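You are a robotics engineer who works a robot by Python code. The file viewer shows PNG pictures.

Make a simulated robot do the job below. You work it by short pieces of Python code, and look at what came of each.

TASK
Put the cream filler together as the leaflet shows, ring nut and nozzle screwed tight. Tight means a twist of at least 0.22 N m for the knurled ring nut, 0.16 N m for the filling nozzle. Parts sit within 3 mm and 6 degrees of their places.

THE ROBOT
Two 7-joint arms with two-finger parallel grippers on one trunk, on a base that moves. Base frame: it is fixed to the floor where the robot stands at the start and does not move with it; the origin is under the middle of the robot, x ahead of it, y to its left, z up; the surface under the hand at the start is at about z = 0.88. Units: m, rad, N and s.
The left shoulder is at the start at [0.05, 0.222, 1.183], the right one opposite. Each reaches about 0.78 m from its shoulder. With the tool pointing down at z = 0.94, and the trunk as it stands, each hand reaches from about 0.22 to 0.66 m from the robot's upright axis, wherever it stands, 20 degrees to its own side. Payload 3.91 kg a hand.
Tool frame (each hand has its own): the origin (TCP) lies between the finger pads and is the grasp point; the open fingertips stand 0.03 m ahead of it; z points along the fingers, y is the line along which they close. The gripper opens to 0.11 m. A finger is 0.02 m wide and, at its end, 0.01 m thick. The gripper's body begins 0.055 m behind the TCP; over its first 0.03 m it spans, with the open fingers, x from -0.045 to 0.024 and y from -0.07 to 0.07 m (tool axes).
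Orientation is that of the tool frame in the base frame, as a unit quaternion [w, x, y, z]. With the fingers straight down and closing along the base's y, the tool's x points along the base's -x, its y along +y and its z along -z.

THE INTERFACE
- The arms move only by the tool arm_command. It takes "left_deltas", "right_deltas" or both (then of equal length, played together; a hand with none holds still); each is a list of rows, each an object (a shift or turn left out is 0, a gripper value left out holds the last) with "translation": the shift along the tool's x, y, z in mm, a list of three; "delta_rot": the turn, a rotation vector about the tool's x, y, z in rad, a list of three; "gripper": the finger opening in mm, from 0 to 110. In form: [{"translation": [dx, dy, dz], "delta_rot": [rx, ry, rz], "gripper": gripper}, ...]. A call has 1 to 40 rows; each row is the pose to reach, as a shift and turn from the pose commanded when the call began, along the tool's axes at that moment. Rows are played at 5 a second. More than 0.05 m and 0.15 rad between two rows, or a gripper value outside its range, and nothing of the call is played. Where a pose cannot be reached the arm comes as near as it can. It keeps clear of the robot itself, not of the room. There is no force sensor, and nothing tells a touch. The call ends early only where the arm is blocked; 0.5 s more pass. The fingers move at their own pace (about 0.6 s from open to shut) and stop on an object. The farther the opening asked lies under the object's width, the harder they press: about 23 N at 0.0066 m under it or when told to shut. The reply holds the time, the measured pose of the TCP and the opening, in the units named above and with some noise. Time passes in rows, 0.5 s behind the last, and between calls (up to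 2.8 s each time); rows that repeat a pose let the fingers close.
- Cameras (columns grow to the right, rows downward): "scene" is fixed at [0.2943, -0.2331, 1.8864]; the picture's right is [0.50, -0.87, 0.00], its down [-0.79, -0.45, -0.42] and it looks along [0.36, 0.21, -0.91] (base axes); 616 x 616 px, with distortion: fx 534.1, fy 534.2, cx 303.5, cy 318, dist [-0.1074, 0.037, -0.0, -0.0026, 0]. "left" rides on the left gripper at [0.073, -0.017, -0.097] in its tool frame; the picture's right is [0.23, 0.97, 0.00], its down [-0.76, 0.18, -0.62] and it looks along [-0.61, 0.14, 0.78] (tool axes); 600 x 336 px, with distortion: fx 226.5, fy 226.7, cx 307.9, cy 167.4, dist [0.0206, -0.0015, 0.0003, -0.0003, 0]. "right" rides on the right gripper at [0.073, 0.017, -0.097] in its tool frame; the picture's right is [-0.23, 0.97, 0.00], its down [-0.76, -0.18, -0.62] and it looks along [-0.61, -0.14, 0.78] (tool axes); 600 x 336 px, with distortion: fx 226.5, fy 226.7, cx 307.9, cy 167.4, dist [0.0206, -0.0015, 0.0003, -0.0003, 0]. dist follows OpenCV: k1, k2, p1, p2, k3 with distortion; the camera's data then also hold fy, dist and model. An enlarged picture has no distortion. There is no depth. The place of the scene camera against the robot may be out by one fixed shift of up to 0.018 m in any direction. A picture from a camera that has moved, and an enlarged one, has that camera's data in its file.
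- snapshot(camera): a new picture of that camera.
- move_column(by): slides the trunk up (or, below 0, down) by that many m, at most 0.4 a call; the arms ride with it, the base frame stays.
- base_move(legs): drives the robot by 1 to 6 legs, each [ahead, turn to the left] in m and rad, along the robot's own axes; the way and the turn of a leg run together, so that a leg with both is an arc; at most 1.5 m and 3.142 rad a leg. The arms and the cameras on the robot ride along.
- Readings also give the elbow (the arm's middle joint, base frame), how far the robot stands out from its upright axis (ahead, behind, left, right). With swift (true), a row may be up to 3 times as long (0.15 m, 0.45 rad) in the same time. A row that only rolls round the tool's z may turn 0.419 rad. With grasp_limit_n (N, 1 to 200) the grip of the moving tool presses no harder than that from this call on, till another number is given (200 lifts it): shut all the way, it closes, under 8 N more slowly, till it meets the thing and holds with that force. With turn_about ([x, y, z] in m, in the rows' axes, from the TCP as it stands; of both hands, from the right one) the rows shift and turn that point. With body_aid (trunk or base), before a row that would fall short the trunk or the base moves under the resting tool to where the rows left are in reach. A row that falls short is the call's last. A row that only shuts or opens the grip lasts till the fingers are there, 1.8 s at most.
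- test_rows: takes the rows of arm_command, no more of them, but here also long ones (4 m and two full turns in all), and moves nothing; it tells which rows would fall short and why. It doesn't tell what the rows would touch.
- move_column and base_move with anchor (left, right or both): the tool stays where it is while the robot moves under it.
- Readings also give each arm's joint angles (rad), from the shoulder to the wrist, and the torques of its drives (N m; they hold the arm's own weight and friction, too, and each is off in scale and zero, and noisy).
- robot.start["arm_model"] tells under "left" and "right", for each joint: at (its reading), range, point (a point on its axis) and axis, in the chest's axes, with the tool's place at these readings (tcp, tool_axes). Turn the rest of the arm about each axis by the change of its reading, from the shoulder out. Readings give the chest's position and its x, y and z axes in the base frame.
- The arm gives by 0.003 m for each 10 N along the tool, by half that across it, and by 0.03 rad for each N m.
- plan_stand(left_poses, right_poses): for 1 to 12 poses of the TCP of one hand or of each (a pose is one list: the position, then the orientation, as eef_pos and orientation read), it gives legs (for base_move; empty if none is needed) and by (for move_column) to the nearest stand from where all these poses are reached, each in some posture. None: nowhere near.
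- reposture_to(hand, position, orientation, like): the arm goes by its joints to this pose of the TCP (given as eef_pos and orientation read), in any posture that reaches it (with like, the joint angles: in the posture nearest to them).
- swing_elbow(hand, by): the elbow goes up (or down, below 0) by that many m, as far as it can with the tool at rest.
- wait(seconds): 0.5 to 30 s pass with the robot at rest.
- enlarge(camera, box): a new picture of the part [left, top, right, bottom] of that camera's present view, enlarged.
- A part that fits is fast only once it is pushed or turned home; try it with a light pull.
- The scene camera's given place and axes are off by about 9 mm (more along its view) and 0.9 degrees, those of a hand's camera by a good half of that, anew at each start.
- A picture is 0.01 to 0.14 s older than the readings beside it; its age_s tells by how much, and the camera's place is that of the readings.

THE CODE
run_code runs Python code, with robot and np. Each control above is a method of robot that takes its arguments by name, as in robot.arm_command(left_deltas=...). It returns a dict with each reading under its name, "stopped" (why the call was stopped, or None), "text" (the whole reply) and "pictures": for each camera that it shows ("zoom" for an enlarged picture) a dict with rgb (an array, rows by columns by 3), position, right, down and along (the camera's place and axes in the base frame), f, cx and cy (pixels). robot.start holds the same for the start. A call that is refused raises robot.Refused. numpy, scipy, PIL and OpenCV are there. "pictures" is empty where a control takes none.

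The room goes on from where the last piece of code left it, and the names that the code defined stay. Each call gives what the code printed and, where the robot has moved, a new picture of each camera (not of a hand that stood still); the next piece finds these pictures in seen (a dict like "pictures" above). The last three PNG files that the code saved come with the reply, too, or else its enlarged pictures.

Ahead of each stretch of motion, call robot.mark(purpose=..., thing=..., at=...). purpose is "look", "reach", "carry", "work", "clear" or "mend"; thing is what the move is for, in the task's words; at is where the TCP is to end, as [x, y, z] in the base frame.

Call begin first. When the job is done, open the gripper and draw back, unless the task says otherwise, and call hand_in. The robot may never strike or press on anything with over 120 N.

Request:
begin()

```text
The code runs in /workdir/runs/start0.
time_s: 0.0
left_eef_pos: [0.3268, 0.2356, 1.2128]
left_orientation: [0.0, 0.0, 1.0, 0.0]
left_finger_gap: 0.1103
left_joint angles: [-0.182, 2.375, 0.646, 1.979, -0.714, 1.532, -2.402]
left_joint torques: [6.41, 5.26, 4.15, -3.84, -0.06, 0.04, -0.01]
left_elbow: [0.107, 0.4203, 1.4]
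right_eef_pos: [0.4015, -0.0365, 1.2076]
right_orientation: [0.0, 0.001, 1.0, 0.001]
right_finger_gap: 0.1098
right_joint angles: [1.894, 0.288, -1.267, 1.52, -1.258, 1.965, -1.798]
right_joint torques: [10.93, -0.16, 5.88, -0.06, 0.01, 0.04, -0.09]
right_elbow: [0.3231, -0.2881, 1.2831]
trunk travel left (down, up): [-0.425, 0.057]
robot x, y, heading: [0.001, 0.0014, 0.002]
stands out: [0.447, 0.293, 0.494, 0.355]
chest position: [-0.0, 0.0005, 1.1835]
chest axes: [[1.0, 0.0, 0.0], [0.0, 1.0, 0.0], [0.0, 0.0, 1.0]]
at 0 s; pictures: scene, right, left
```

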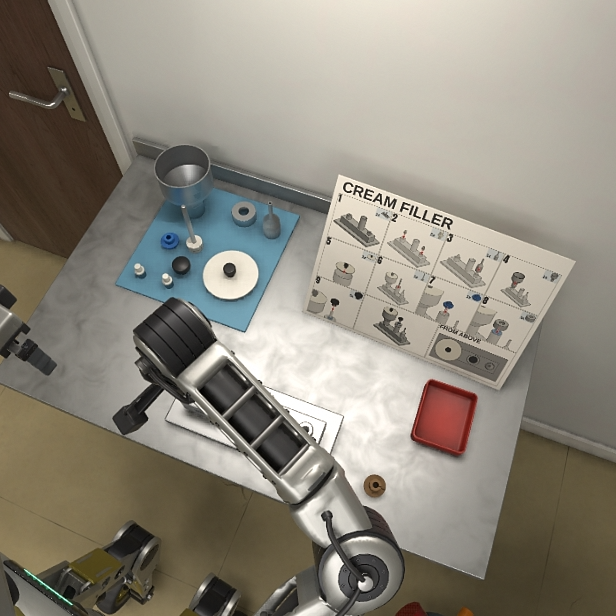

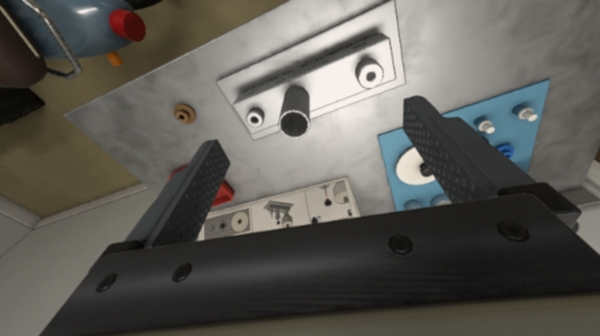

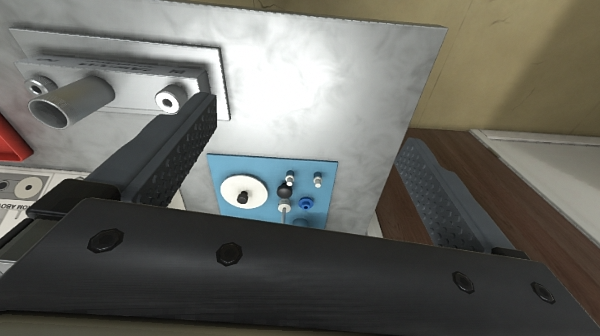

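```python
from PIL import Image
import cv2
def sv(p,name):
    Image.fromarray(p['rgb']).save(name)
r=robot.enlarge(camera="scene",box=[295,165,585,400]); sv(r['pictures']['zoom'],'a.png'); print(r['text']); print({k:v for k,v in r['pictures']['zoom'].items() if k!='rgb'}, r['pictures']['zoom']['rgb'].shape)
r=robot.enlarge(camera="scene",box=[105,135,310,340]); sv(r['pictures']['zoom'],'b.png')
print(robot.start.keys())
print(robot.start['arm_model'])
```

```text
2.04 times; it has an f, cx and cy of its own
{'position': array([ 0.2943, -0.2331,  1.8864]), 'right': array([ 0.4979, -0.8673,  0.    ]), 'down': array([-0.7876, -0.4521, -0.4188]), 'along': array([ 0.3632,  0.2085, -0.9081]), 'f': 1089.1, 'cx': 17.3, 'cy': 383.7, 'age_s': 0.037} (616, 616, 3)
dict_keys(['stopped', 'text', 'time_s', 'left_eef_pos', 'left_orientation', 'left_finger_gap', 'left_joint angles', 'left_joint torques', 'left_elbow', 'right_eef_pos', 'right_orientation', 'right_finger_gap', 'right_joint angles', 'right_joint torques', 'right_elbow', 'trunk travel left (down, up)', 'robot x, y, heading', 'stands out', 'chest position', 'chest axes', 'pictures', 'arm_model'])
{'left': {'at': [-0.18117, 2.37469, 0.64507, 1.98008, -0.71297, 1.5331, -2.40227], 'range': [[-1.15192, 2.96706], [-0.40143, 2.56563], [-2.56563, 2.56563], [0.03491, 2.51327], [-2.86234, 2.86234], [-2.00713, 2.00713], [-3.00197, 3.00197]], 'point': [[0.05, 0.1578, 0.0], [0.05, 0.2222, 0.0], [0.0616, 0.2842, 0.0632], [0.1058, 0.4201, 0.2161], [0.1831, 0.3673, 0.2278], [0.3277, 0.2354, 0.2205], [0.3277, 0.2354, 0.1655]], 'axis': [[0.0, -1.0, 0.0], [0.9836, 0.0, -0.1801], [-0.1297, -0.6939, -0.7083], [0.4916, 0.5754, -0.6537], [-0.7384, 0.6733, 0.0374], [0.6738, 0.7389, 0.0], [-0.0002, 0.0002, 1.0]], 'slides': [False, False, False,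 False, False, False, False], 'tcp': [0.3278, 0.2354, 0.0305], 'tool_axes': [[-1.0, -0.0001, -0.0002], [-0.0001, 1.0, -0.0002], [0.0002, -0.0002, -1.0]]}, 'right': {'at': [1.89333, 0.28798, -1.26728, 1.51966, -1.25751, 1.96542, -1.79734], 'range': [[-1.15192, 2.96706], [-0.40143, 2.56563], [-2.56563, 2.56563], [0.03491, 2.51327], [-2.86234, 2.86234], [-2.00713, 2.00713], [-3.00197, 3.00197]], 'point': [[0.05, -0.1578, 0.0], [0.05, -0.2222, 0.0], [0.1312, -0.2476, 0.0271], [0.3239, -0.2885, 0.0978], [0.3611, -0.2122, 0.139], [0.402, -0.0361, 0.2143], [0.402, -0.0361, 0.1593]], 'axis': [[0.0, -1.0, 0.0], [0.317, 0.0, -0.9484], [0.9093, -0.2841, 0.304], [-0.3831, -0.2865, 0.8782], [0.2087, 0.8993, 0.3845], [-0.9741, 0.2261, -0.0002], [0.0002, -0.0001, -1.0]], 'slides': [False, False, False, False, False, False, False], 'tcp': [0.402, -0.0361, 0.0243], 'tool_axes': [[-1.0, 0.0016, -0.0002], [0.0016, 1.0, -0.0001], [0.0002, -0.0001, -1.0]]}}
at 0 s; pictures: a.png, b.png
```

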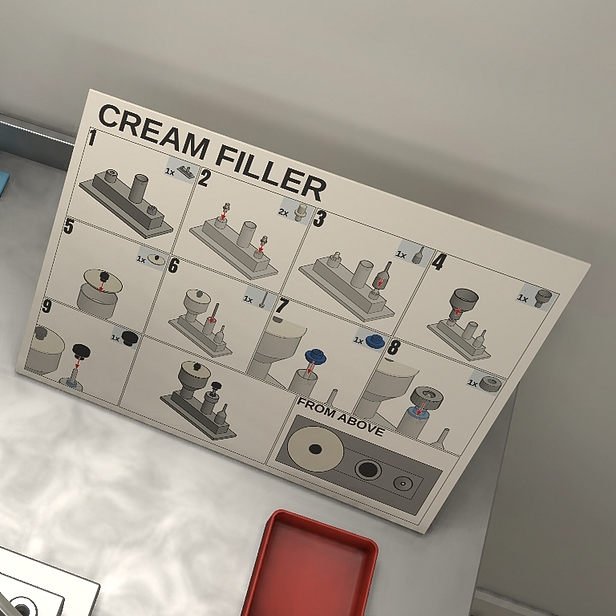

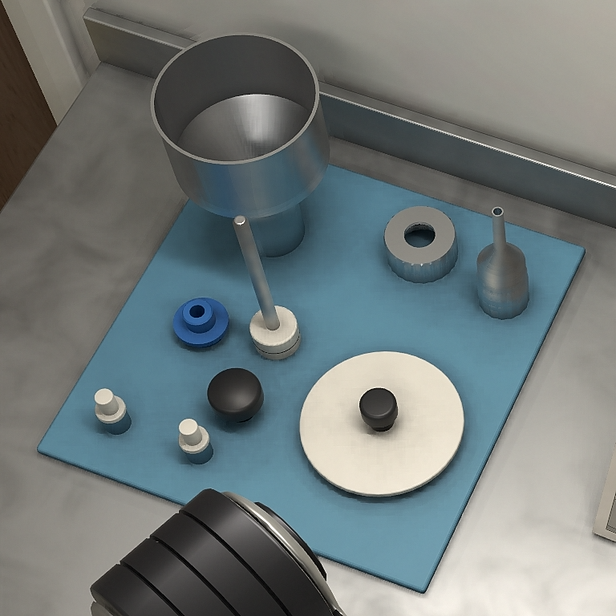

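```python
def zoom(cam,box,name=None):
    r=robot.enlarge(camera=cam,box=[int(b) for b in box]); p=r['pictures']['zoom']
    if name: sv(p,name)
    return p
zoom('scene',[325,185,435,295],'a.png')
zoom('scene',[425,215,545,335],'b.png')
zoom('scene',[300,235,415,350],'c.png')
```

```text
at 0 s; pictures: a.png, b.png, c.png
```

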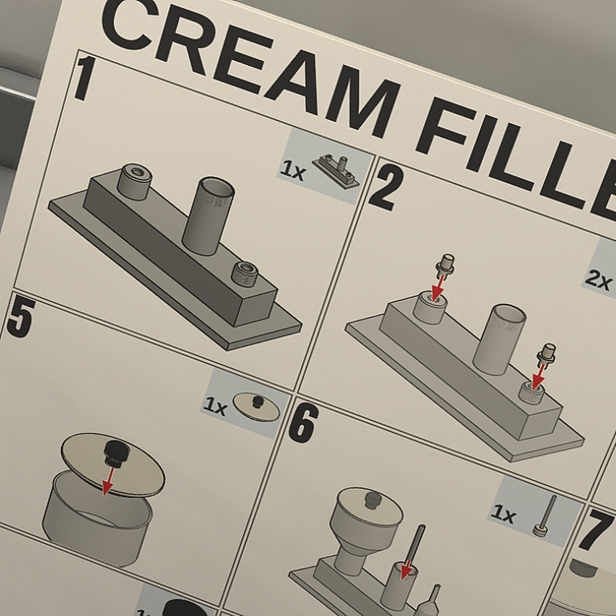

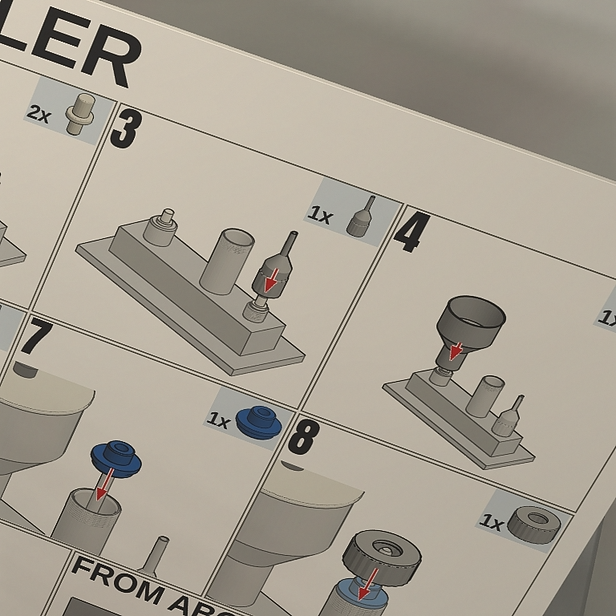

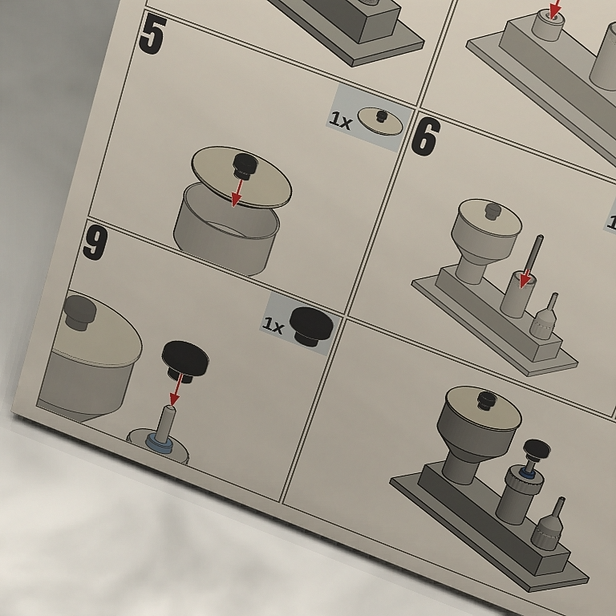

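```python
zoom('scene',[410,275,530,395],'a.png')
zoom('scene',[345,265,450,370],'b.png')
zoom('scene',[470,240,575,345],'c.png')
```

```text
at 0 s; pictures: a.png, b.png, c.png
```

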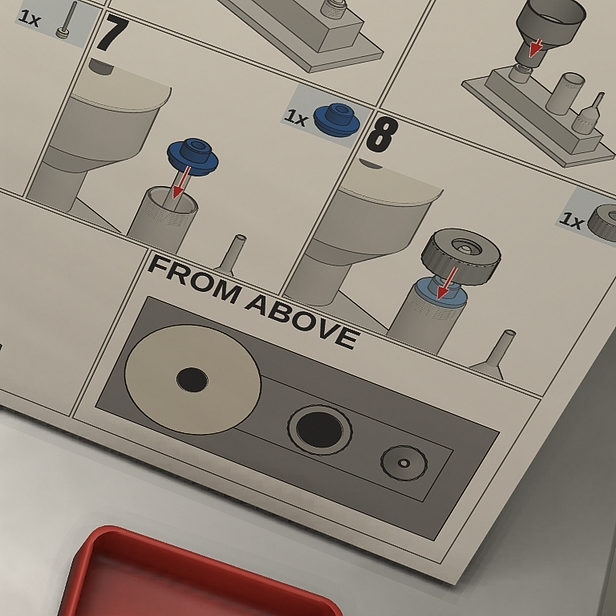

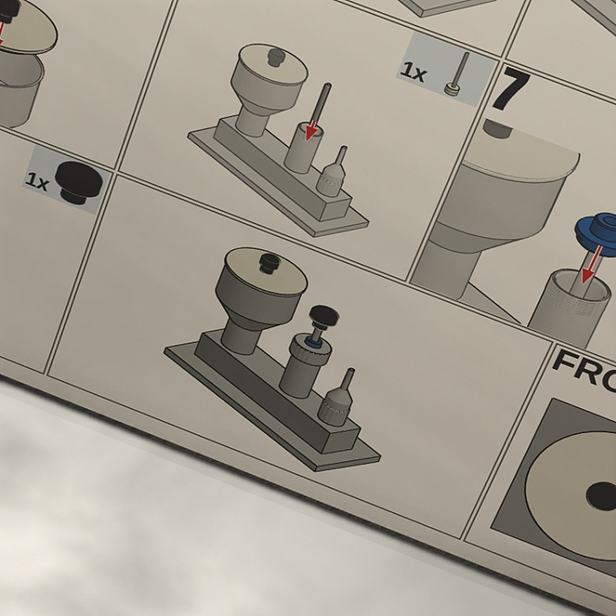

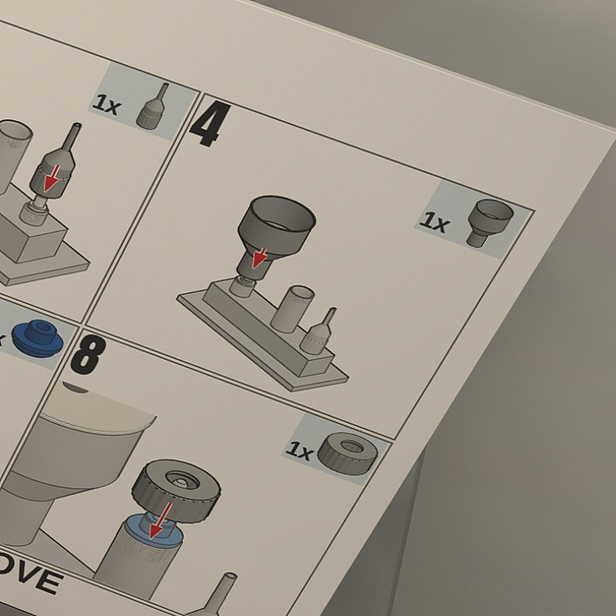

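```python
zoom('scene',[120,205,220,305],'a.png')
zoom('scene',[195,190,295,305],'b.png')
zoom('scene',[140,135,240,235],'c.png')
```

```text
at 0 s; pictures: a.png, b.png, c.png
```

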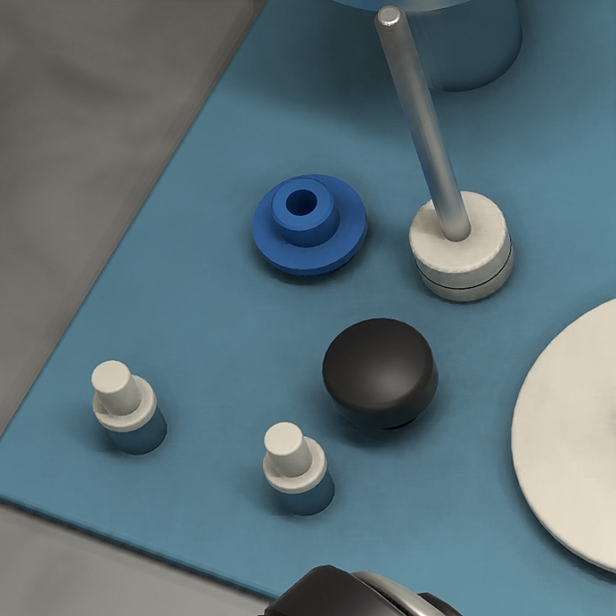

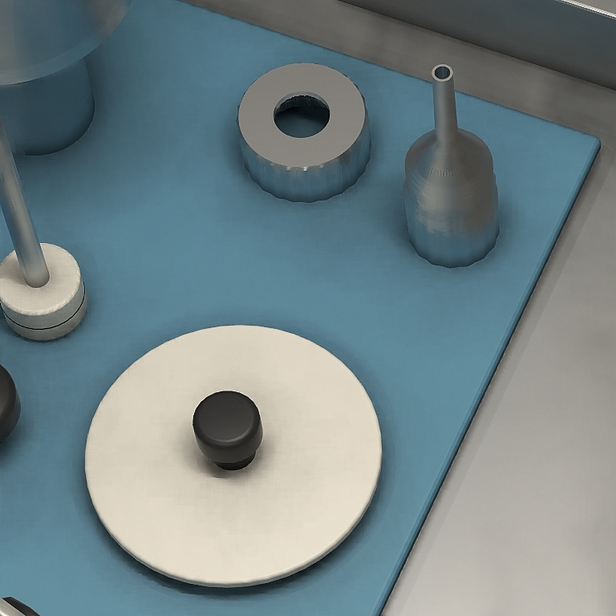

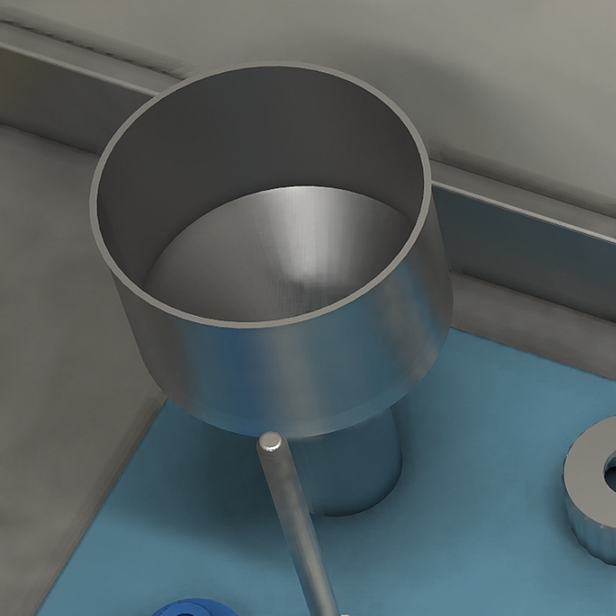

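```python
p=zoom('right',[205,0,415,150],'a.png');print({k:v for k,v in p.items() if k!='rgb'},p['rgb'].shape)
zoom('left',[0,15,240,145],'b.png')
zoom('left',[200,145,350,235],'c.png')
```

```text
{'position': array([ 0.3287, -0.0189,  1.3048]), 'right': array([0.2276, 0.9738, 0.0016]), 'down': array([ 0.7608, -0.1788,  0.6238]), 'along': array([ 0.6077, -0.1407, -0.7816]), 'f': 507.0, 'cx': 295.2, 'cy': 370.7, 'age_s': 0.019} (332, 600, 3)
at 0 s; pictures: a.png, b.png, c.png
```

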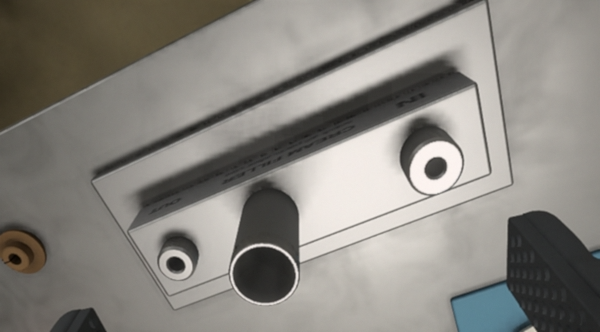

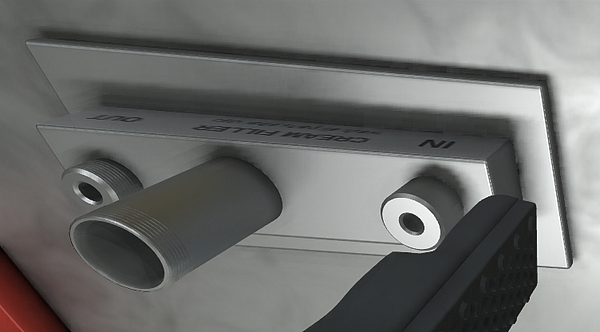

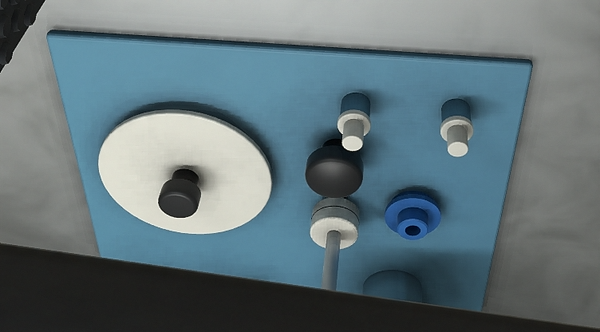

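```python
from scipy.spatial.transform import Rotation as Rot
from scipy.optimize import least_squares
np.set_printoptions(precision=4,suppress=True,linewidth=160)
S=robot.start['pictures']
for c in S: print(c,{k:v for k,v in S[c].items() if k!='rgb'})
def Rcam(p): 
    M=np.stack([p['right'],p['down'],p['along']],1).astype(float)
    U,_,Vt=np.linalg.svd(M); return U@Vt
def ray(p,uv):
    uv=np.array(uv,float)
    if 'dist' in p and p['dist'] is not None:
        K=np.array([[p['f'],0,p['cx']],[0,p.get('fy',p['f']),p['cy']],[0,0,1]])
        xy=cv2.undistortPoints(uv.reshape(1,1,2),K,np.array(p['dist'],float)).ravel()
    else: xy=np.array([(uv[0]-p['cx'])/p['f'],(uv[1]-p['cy'])/p['f']])
    d=Rcam(p)@np.array([xy[0],xy[1],1]); return np.array(p['position'],float),d/np.linalg.norm(d)
def onz(p,uv,z):
    o,d=ray(p,uv); return o+d*(z-o[2])/d[2]
def tri(rs):
    A=np.zeros((3,3));b=np.zeros(3)
    for o,d in rs:
        P=np.eye(3)-np.outer(d,d);A+=P;b+=P@o
    X=np.linalg.solve(A,b)
    return X,[np.linalg.norm(np.cross(X-o,d)) for o,d in rs]
for n,uv in dict(matNL=(116,285),matNR=(246,331),matFR=(299,216),v1=(138,274),v2=(167,284),knob=(181,270),blue=(170,242),pist=(195,246),lid=(231,276),nut=(244,217),noz=(271,231),hop=(193,210),tabNR=(484,579),tabFL=(137,158),brown=(374,487),plateFR=(343,414),plateNL=(165,420)).items():
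    print(n,onz(S['scene'],uv,0.88))
for n,(a,b) in dict(IN=((370,75),(167,101)),OUT=((254,117),(37,87)),cyl=((294,124),(48,113))).items():
    print(n,tri([ray(S['right'],a),ray(S['left'],b)]))
```

```text
scene {'position': array([ 0.2943, -0.2331,  1.8864]), 'right': array([ 0.4979, -0.8673,  0.    ]), 'down': array([-0.7876, -0.4521, -0.4188]), 'along': array([ 0.3632,  0.2085, -0.9081]), 'f': 534.1, 'cx': 303.5, 'cy': 318.0, 'fy': 534.2, 'dist': array([-0.1074,  0.037 , -0.    , -0.0026,  0.    ]), 'model': 'radial', 'age_s': 0.037}
right {'position': array([ 0.3287, -0.0189,  1.3048]), 'right': array([0.2276, 0.9738, 0.0016]), 'down': array([ 0.7608, -0.1788,  0.6238]), 'along': array([ 0.6077, -0.1407, -0.7816]), 'f': 226.5, 'cx': 307.9, 'cy': 167.4, 'fy': 226.7, 'dist': array([ 0.0206, -0.0015,  0.0003, -0.0003,  0.    ]), 'model': 'radial', 'age_s': 0.019}
left {'position': array([0.2553, 0.2188, 1.3104]), 'right': array([-0.2258,  0.9742, -0.0005]), 'down': array([0.7611, 0.1767, 0.6241]), 'along': array([ 0.608 ,  0.1405, -0.7814]), 'f': 226.5, 'cx': 307.9, 'cy': 167.4, 'fy': 226.7, 'dist': array([ 0.0206, -0.0015,  0.0003, -0.0003,  0.    ]), 'model': 'radial', 'age_s': 0.029}
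matNL [0.5634 0.3882 0.88  ]
matNR [0.6126 0.0857 0.88  ]
matFR [0.9143 0.1345 0.88  ]
v1 [0.609  0.3628 0.88  ]
v2 [0.6206 0.2925 0.88  ]
knob [0.6639 0.2863 0.88  ]
blue [0.7106 0.3502 0.88  ]
pist [0.7297 0.295  0.88  ]
lid [0.7055 0.1832 0.88  ]
nut [0.8495 0.2422 0.88  ]
noz [0.8474 0.1687 0.88  ]
hop [0.808  0.3556 0.88  ]
tabNR [ 0.4189 -0.5262  0.88  ]
tabFL [0.8689 0.5679 0.88  ]
brown [ 0.4657 -0.284   0.88  ]
plateFR [ 0.5583 -0.1693  0.88  ]
plateNL [0.3769 0.1213 0.88  ]
IN (array([0.4398, 0.0426, 0.9784]), [np.float64(0.0027261585039872202), np.float64(0.00272615850398733)])
OUT (array([ 0.465 , -0.1395,  0.9718]), [np.float64(0.0028658048019161147), np.float64(0.0028658048019160566)])
cyl (array([ 0.4557, -0.0677,  1.0429]), [np.float64(0.003031269870321478), np.float64(0.0030312698703216143)])
at 0 s; pictures: none, as the robot has not moved
```

```python
zoom('scene',[0,340,280,616],'a.png')
zoom('scene',[300,380,560,616],'b.png')
zoom('left',[200,0,600,224],'c.png')
for n,uv in dict(e1=(0,383),e2=(120,437),e3=(260,492),e4=(484,579),l1=(60,280),l2=(137,158),r1=(520,430)).items():
    print(n,onz(S['scene'],uv,0.88))
for z in (0.1,0.2,0.3):
  for n,uv in dict(w1=(135,522),w1b=(160,545),w2=(215,577),w2b=(240,595)).items():
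    print(z,n,onz(S['scene'],uv,z))
```

```text
e1 [0.266  0.4576 0.88  ]
e2 [0.3058 0.1768 0.88  ]
e3 [ 0.3547 -0.1073  0.88  ]
e4 [ 0.4189 -0.5262  0.88  ]
l1 [0.5112 0.5054 0.88  ]
l2 [0.8689 0.5679 0.88  ]
r1 [ 0.6987 -0.4845  0.88  ]
0.1 w1 [0.1188 0.2857 0.1   ]
0.1 w1b [0.1033 0.1761 0.1   ]
0.1 w2 [ 0.1133 -0.0245  0.1   ]
0.1 w2b [ 0.1087 -0.1184  0.1   ]
0.2 w1 [0.1286 0.2567 0.2   ]
0.2 w1b [0.114  0.1532 0.2   ]
0.2 w2 [ 0.1234 -0.0362  0.2   ]
0.2 w2b [ 0.1191 -0.1248  0.2   ]
0.3 w1 [0.1385 0.2276 0.3   ]
0.3 w1b [0.1247 0.1303 0.3   ]
0.3 w2 [ 0.1335 -0.0479  0.3   ]
0.3 w2b [ 0.1295 -0.1312  0.3   ]
at 0 s; pictures: a.png, b.png, c.png
```

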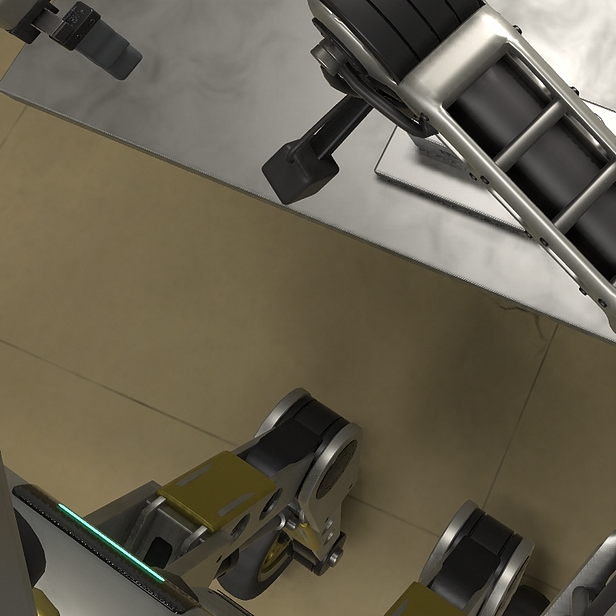

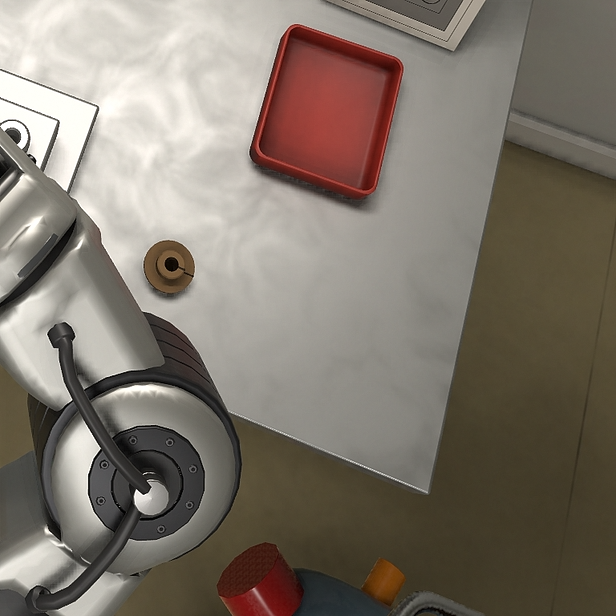

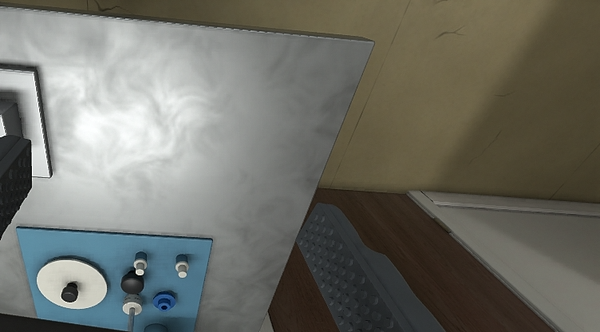

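```python
Z={}
def zc(cam,c,w,key=None):
    H={'scene':(616,616)}.get(cam,(600,336))
    h=w*H[1]/H[0]
    l=min(max(c[0]-w/2,0),H[0]-w); t=min(max(c[1]-h/2,0),H[1]-h)
    p=zoom(cam,[round(l),round(t),round(l+w),round(t+h)]); p['cam']=cam
    if key: Z[key]=p
    return p
def tile(ps,name,cols=2,scale=1):
    ims=[(p['rgb'] if isinstance(p,dict) else p) for p in ps]
    h=max(i.shape[0] for i in ims);w=max(i.shape[1] for i in ims)
    rows=(len(ims)+cols-1)//cols
    T=np.zeros((rows*h,cols*w,3),np.uint8)
    for k,i in enumerate(ims):
        T[(k//cols)*h:(k//cols)*h+i.shape[0],(k%cols)*w:(k%cols)*w+i.shape[1]]=i
    if scale!=1: T=cv2.resize(T,None,fx=scale,fy=scale,interpolation=cv2.INTER_CUBIC)
    Image.fromarray(T).save(name)
a=[zc('left',(170,100),100,'L0in'),zc('left',(55,100),110,'L0cyl'),zc('left',(300,188),100,'L0v'),zc('left',(245,185),100,'L0lid')]
tile(a,'a.png')
b=[zc('right',(370,70),100,'R0in'),zc('right',(278,118),100,'R0cyl'),zc('right',(510,120),110,'R0v'),zc('right',(420,158),100,'R0lid')]
tile(b,'b.png')
c=[zc('scene',(165,262),104,'S0v'),zc('scene',(235,270),104,'S0lid'),zc('scene',(255,222),104,'S0nut'),zc('scene',(185,185),104,'S0hop')]
tile(c,'c.png')
for p in a+b+c: print(p['rgb'].shape,p['f'],p['cx'],p['cy'],p['position'])
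```

```text
(332, 600, 3) 1347.9 1110.9 563.4 [0.2553 0.2188 1.3104]
(332, 600, 3) 1227.2 1634.1 523.4 [0.2553 0.2188 1.3104]
(332, 600, 3) 1344.0 346.6 43.9 [0.2553 0.2188 1.3104]
(332, 600, 3) 1344.0 671.3 61.7 [0.2553 0.2188 1.3104]
(332, 600, 3) 1351.8 -68.4 743.2 [ 0.3287 -0.0189  1.3048]
(332, 600, 3) 1346.0 476.9 458.4 [ 0.3287 -0.0189  1.3048]
(332, 600, 3) 1223.9 -773.2 419.0 [ 0.3287 -0.0189  1.3048]
(332, 600, 3) 1346.0 -361.5 221.5 [ 0.3287 -0.0189  1.3048]
(616, 616, 3) 3084.5 1116.1 636.1 [ 0.2943 -0.2331  1.8864]
(616, 616, 3) 3139.4 713.0 592.4 [ 0.2943 -0.2331  1.8864]
(616, 616, 3) 3115.6 593.1 872.6 [ 0.2943 -0.2331  1.8864]
(616, 616, 3) 3054.0 995.4 1080.7 [ 0.2943 -0.2331  1.8864]
at 0 s; pictures: a.png, b.png, c.png
```

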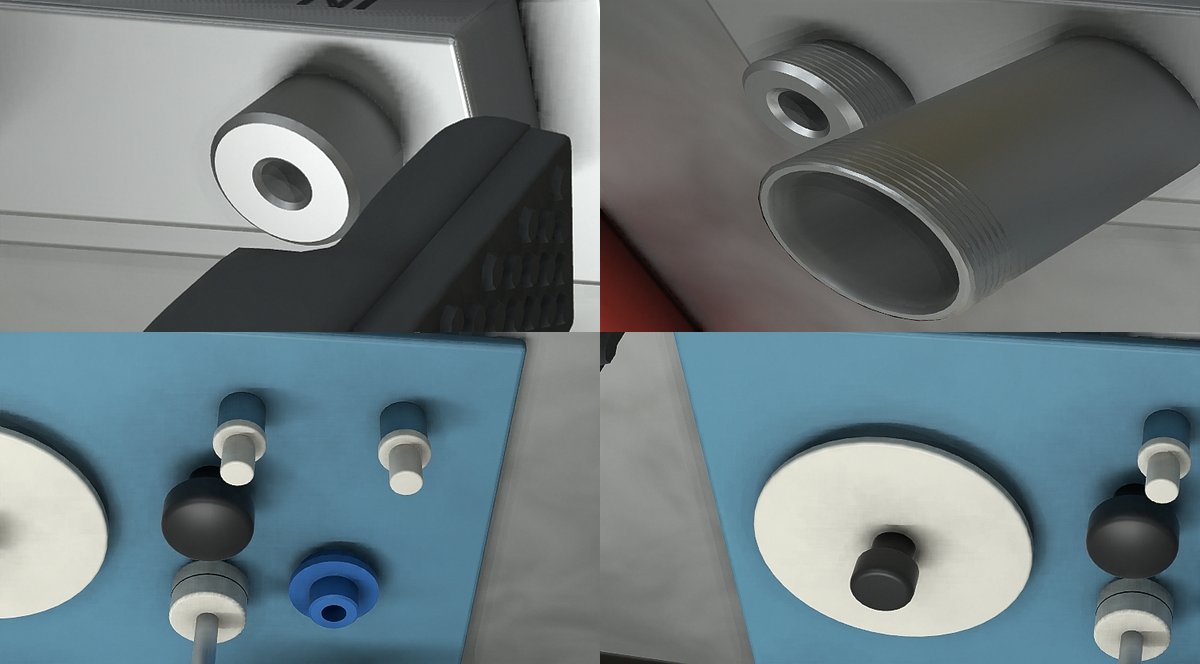

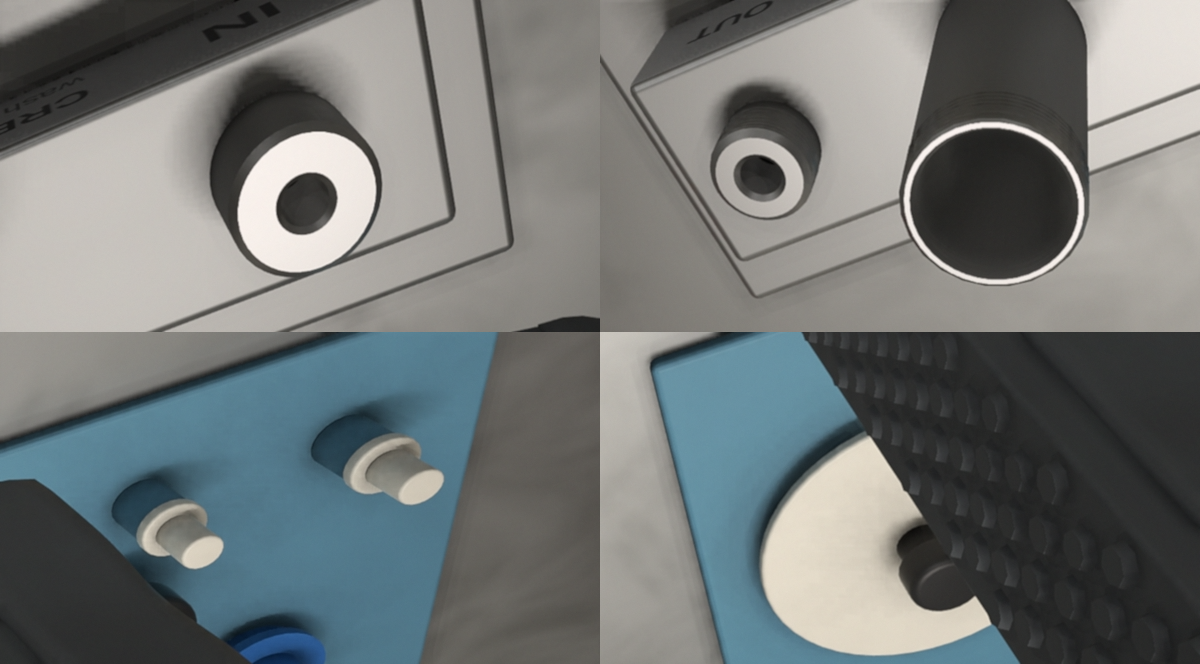

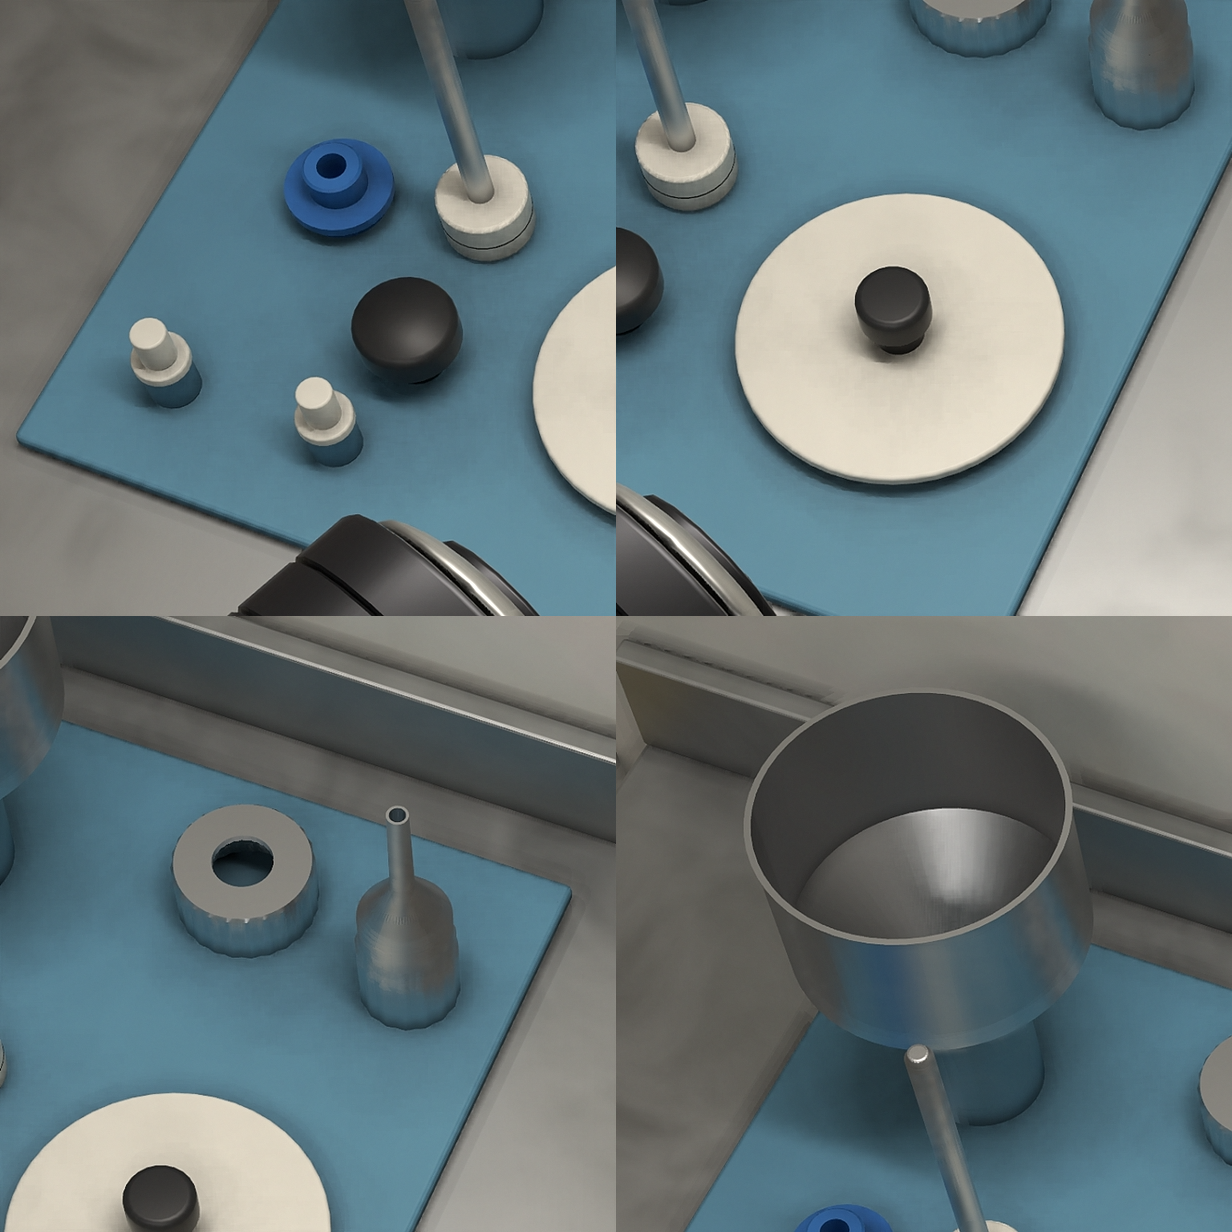

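```python
from scipy.ndimage import map_coordinates, gaussian_filter
CAL={c:np.zeros(6) for c in ('scene','left','right')}
VOFF={}   # per-view pose offsets
def vkey(p): return (p['cam'],)+tuple(np.round(p['position'],4))+tuple(np.round(p['right'],4))
def pose(p,cal=None,voff=None):
    cal=CAL if cal is None else cal; voff=VOFF if voff is None else voff
    if '_R' not in p: p['_R']=Rcam(p); p['_k']=vkey(p)
    R=p['_R']; c=cal[p['cam']]+voff.get(p['_k'],0)
    return np.array(p['position'])+R@c[:3], R@cv2.Rodrigues(np.array(c[3:],float))[0]
def norm_xy(p,uv):
    uv=np.array(uv,float).reshape(-1,2)
    if p.get('dist') is not None:
        K=np.array([[p['f'],0,p['cx']],[0,p.get('fy',p['f']),p['cy']],[0,0,1]])
        return cv2.undistortPoints(uv.reshape(-1,1,2),K,np.array(p['dist'],float)).reshape(-1,2)
    return (uv-[p['cx'],p['cy']])/p['f']
def proj(p,X,po=None):
    o,R=po or pose(p); Y=(np.array(X,float).reshape(-1,3)-o)@R
    if p.get('dist') is not None:
        K=np.array([[p['f'],0,p['cx']],[0,p.get('fy',p['f']),p['cy']],[0,0,1]])
        return cv2.projectPoints(Y.reshape(-1,1,3),np.zeros(3),np.zeros(3),K,np.array(p['dist'],float))[0].reshape(-1,2)
    return Y[:,:2]/Y[:,2:]*p['f']+[p['cx'],p['cy']]
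def ray(p,uv):
    o,R=pose(p); xy=norm_xy(p,uv)[0]; d=R@np.array([xy[0],xy[1],1]); return o,d/np.linalg.norm(d)
def circ(c,n=90,a0=0,a1=2*np.pi):
    t=np.linspace(a0,a1,n,endpoint=False); return np.stack([c[0]+c[3]*np.cos(t),c[1]+c[3]*np.sin(t),np.full(n,c[2])],1)
def edges_along(p,P,w=6,sign=0,chan=None,sig=1.0):
    g=p['rgb'].astype(float); g=g.mean(2) if chan is None else g@np.array(chan,float); g=gaussian_filter(g,sig)
    T=np.gradient(P,axis=0); N=np.stack([T[:,1],-T[:,0]],1); N/=np.linalg.norm(N,axis=1)[:,None]
    if np.mean(np.sum(N*(P-P.mean(0)),1))<0: N=-N
    s=np.arange(-w,w+.01,.25); out=[];st=[]
    for q,n in zip(P,N):
        pts=q+s[:,None]*n
        if pts.min()<1 or pts[:,0].max()>g.shape[1]-2 or pts[:,1].max()>g.shape[0]-2: continue
        v=map_coordinates(g,[pts[:,1],pts[:,0]],order=3,prefilter=False); d=np.gradient(v,.25)
        d=np.abs(d) if sign==0 else d*sign
        k=np.argmax(d)
        if 0<k<len(s)-1 and d[k]>1.0:
            dd=0.5*(d[k-1]-d[k+1])/(d[k-1]-2*d[k]+d[k+1]-1e-9); out.append(q+(s[k]+dd*.25)*n); st.append(d[k])
    return np.array(out)
def circ_res(p,E,c,po=None):
    o,R=po or pose(p); xy=norm_xy(p,E); D=np.c_[xy,np.ones(len(xy))]@R.T
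    X=o+D*((c[2]-o[2])/D[:,2])[:,None]; v=X[:,:2]-c[:2]; v/=np.linalg.norm(v,axis=1)[:,None]
    Q=np.c_[c[:2]+v*c[3],np.full(len(v),c[2])]; Tn=np.c_[-v[:,1],v[:,0],np.zeros(len(v))]
    Y=(Q-o)@R; a=Y[:,:2]/Y[:,2:]; Y2=(Q+Tn*1e-4-o)@R; t=Y2[:,:2]/Y2[:,2:]-a; t/=np.linalg.norm(t,axis=1)[:,None]
    return ((xy-a)[:,0]*t[:,1]-(xy-a)[:,1]*t[:,0])*p['f']
def fitcirc(p,c,w=8,sign=0,chan=None,arc=(0,2*np.pi),fixr=False,thr=1.0):
    c=np.array(c,float)
    for ww in (w,max(w/2,3),2.5):
        E=edges_along(p,proj(p,circ(c,120,*arc)),ww,sign,chan)
        def mk(x): return np.array([x[0],x[1],c[2],c[3] if fixr else x[2]])
        s=least_squares(lambda x:circ_res(p,E,mk(x)),[c[0],c[1],c[3]],loss='cauchy',f_scale=1.0,x_scale=1e-3); c=mk(s.x)
    r=circ_res(p,E,c); E=E[np.abs(r)<thr]
    return c,E
def draw(p,circs=(),pts=(),E=None,lines=()):
    im=np.ascontiguousarray(p['rgb'].copy())
    for c in circs:
        P=proj(p,circ(c,180))
        for q in P[::2]: 
            if abs(q).max()<5000: cv2.circle(im,(int(round(q[0]*16)),int(round(q[1]*16))),8,(255,0,0),-1,cv2.LINE_AA,4)
    for X in pts:
        q=proj(p,X)[0]
        if abs(q).max()<5000: cv2.drawMarker(im,(int(round(q[0])),int(round(q[1]))),(255,0,255),cv2.MARKER_CROSS,9,1)
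    for A,B in lines:
        P=proj(p,np.linspace(A,B,40))
        for q in P:
            if abs(q).max()<5000: cv2.circle(im,(int(round(q[0]*16)),int(round(q[1]*16))),8,(255,255,0),-1,cv2.LINE_AA,4)
    if E is not None:
        for q in E: cv2.circle(im,(int(round(q[0]*16)),int(round(q[1]*16))),8,(0,255,0),-1,cv2.LINE_AA,4)
    return im
FE={}; OBS=[]   # features and observations
def addpt(n,p,uv,s=1.5): OBS.append(('p',n,p,np.array(uv,float),s))
def addc(n,p,E,s=0.5): 
    E=E[np.linspace(0,len(E)-1,min(len(E),24)).astype(int)]; OBS.append(('c',n,p,E,s*np.sqrt(len(E)/4)))
EXTRA=[]
def BA(verbose=True,vs=(0.0003,0.0007)):
    for k,n,p,uv,s in OBS:
        pose(p)
        if n not in FE:
            rs=[ray(o[2],o[3]) for o in OBS if o[1]==n and o[0]=='p']; FE[n]=tri(rs)[0]
    names=sorted({o[1] for o in OBS}); views=sorted({o[2]['_k'] for o in OBS if o[2]['cam']!='scene'})
    x0=np.concatenate([CAL[c] for c in CAL]+[VOFF.get(v,np.zeros(6)) for v in views]+[FE[n] for n in names])
    def un(x):
        cal={c:x[6*i:6*i+6] for i,c in enumerate(CAL)}; i=18; vo={}
        for v in views: vo[v]=x[i:i+6]; i+=6
        fe={}
        for n in names: fe[n]=x[i:i+len(FE[n])]; i+=len(FE[n])
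        return cal,vo,fe
    def f(x,det=False):
        cal,vo,fe=un(x); r=[]; pc={}
        for k,n,p,uv,s in OBS:
            if p['_k'] not in pc: pc[p['_k']]=pose(p,cal,vo)
            po=pc[p['_k']]
            r.append(((proj(p,fe[n][:3],po)[0]-uv) if k=='p' else circ_res(p,uv,fe[n],po))/s)
        if det: return r
        r.append(cal['scene']/np.r_[[.011]*3,[.01]*3])
        for c in ('left','right'): r.append(cal[c]/np.r_[[.003]*3,[.006]*3])
        for v in views: r.append(vo[v]/np.r_[[vs[0]]*3,[vs[1]]*3])
        for g in EXTRA: r.append(np.atleast_1d(g(fe,cal)))
        return np.concatenate(r)
    s=least_squares(f,x0,x_scale=1e-3,loss='soft_l1',f_scale=2.0,max_nfev=25)
    cal,vo,fe=un(s.x); CAL.update(cal); VOFF.update(vo); FE.update(fe)
    C=np.linalg.pinv(s.jac.T@s.jac); sd=un(np.sqrt(np.diag(C)))
    if verbose:
        print('cost',s.cost)
        for c in CAL: print(c,CAL[c]*1000,'+-',(sd[0][c]*1000).round(1))
        for n in names: print(n,FE[n],'+-',(sd[2][n]*1000).round(1))
        for o,r in zip(OBS,f(s.x,True)):
            e=np.linalg.norm(r)/(1 if o[0]=='p' else 1.5)
            if e>2.5: print('  big',o[0],o[1],o[2]['_k'][:4],round(e,1))
a=[zc('left',(200,65),100,'L0pl'),zc('left',(50,45),100,'L0pl2'),zc('right',(370,28),100,'R0pl'),zc('right',(250,100),100,'R0pl2'),zc('right',(100,110),100,'R0tab'),zc('right',(185,112),100,'R0br'),zc('right',(520,95),100,'R0mat'),zc('left',(230,165),100,'L0mat')]
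tile(a,'a.png')
c=[zc('scene',(315,425),104,'S0pl'),zc('scene',(205,400),104,'S0pl2'),zc('scene',(470,560),104,'S0tab'),zc('scene',(375,485),104,'S0br')]
tile(c,'c.png')
tile([zc('scene',(245,315),104,'S0mat')],'b.png',1)
```

```text
at 0 s; pictures: a.png, c.png, b.png
```

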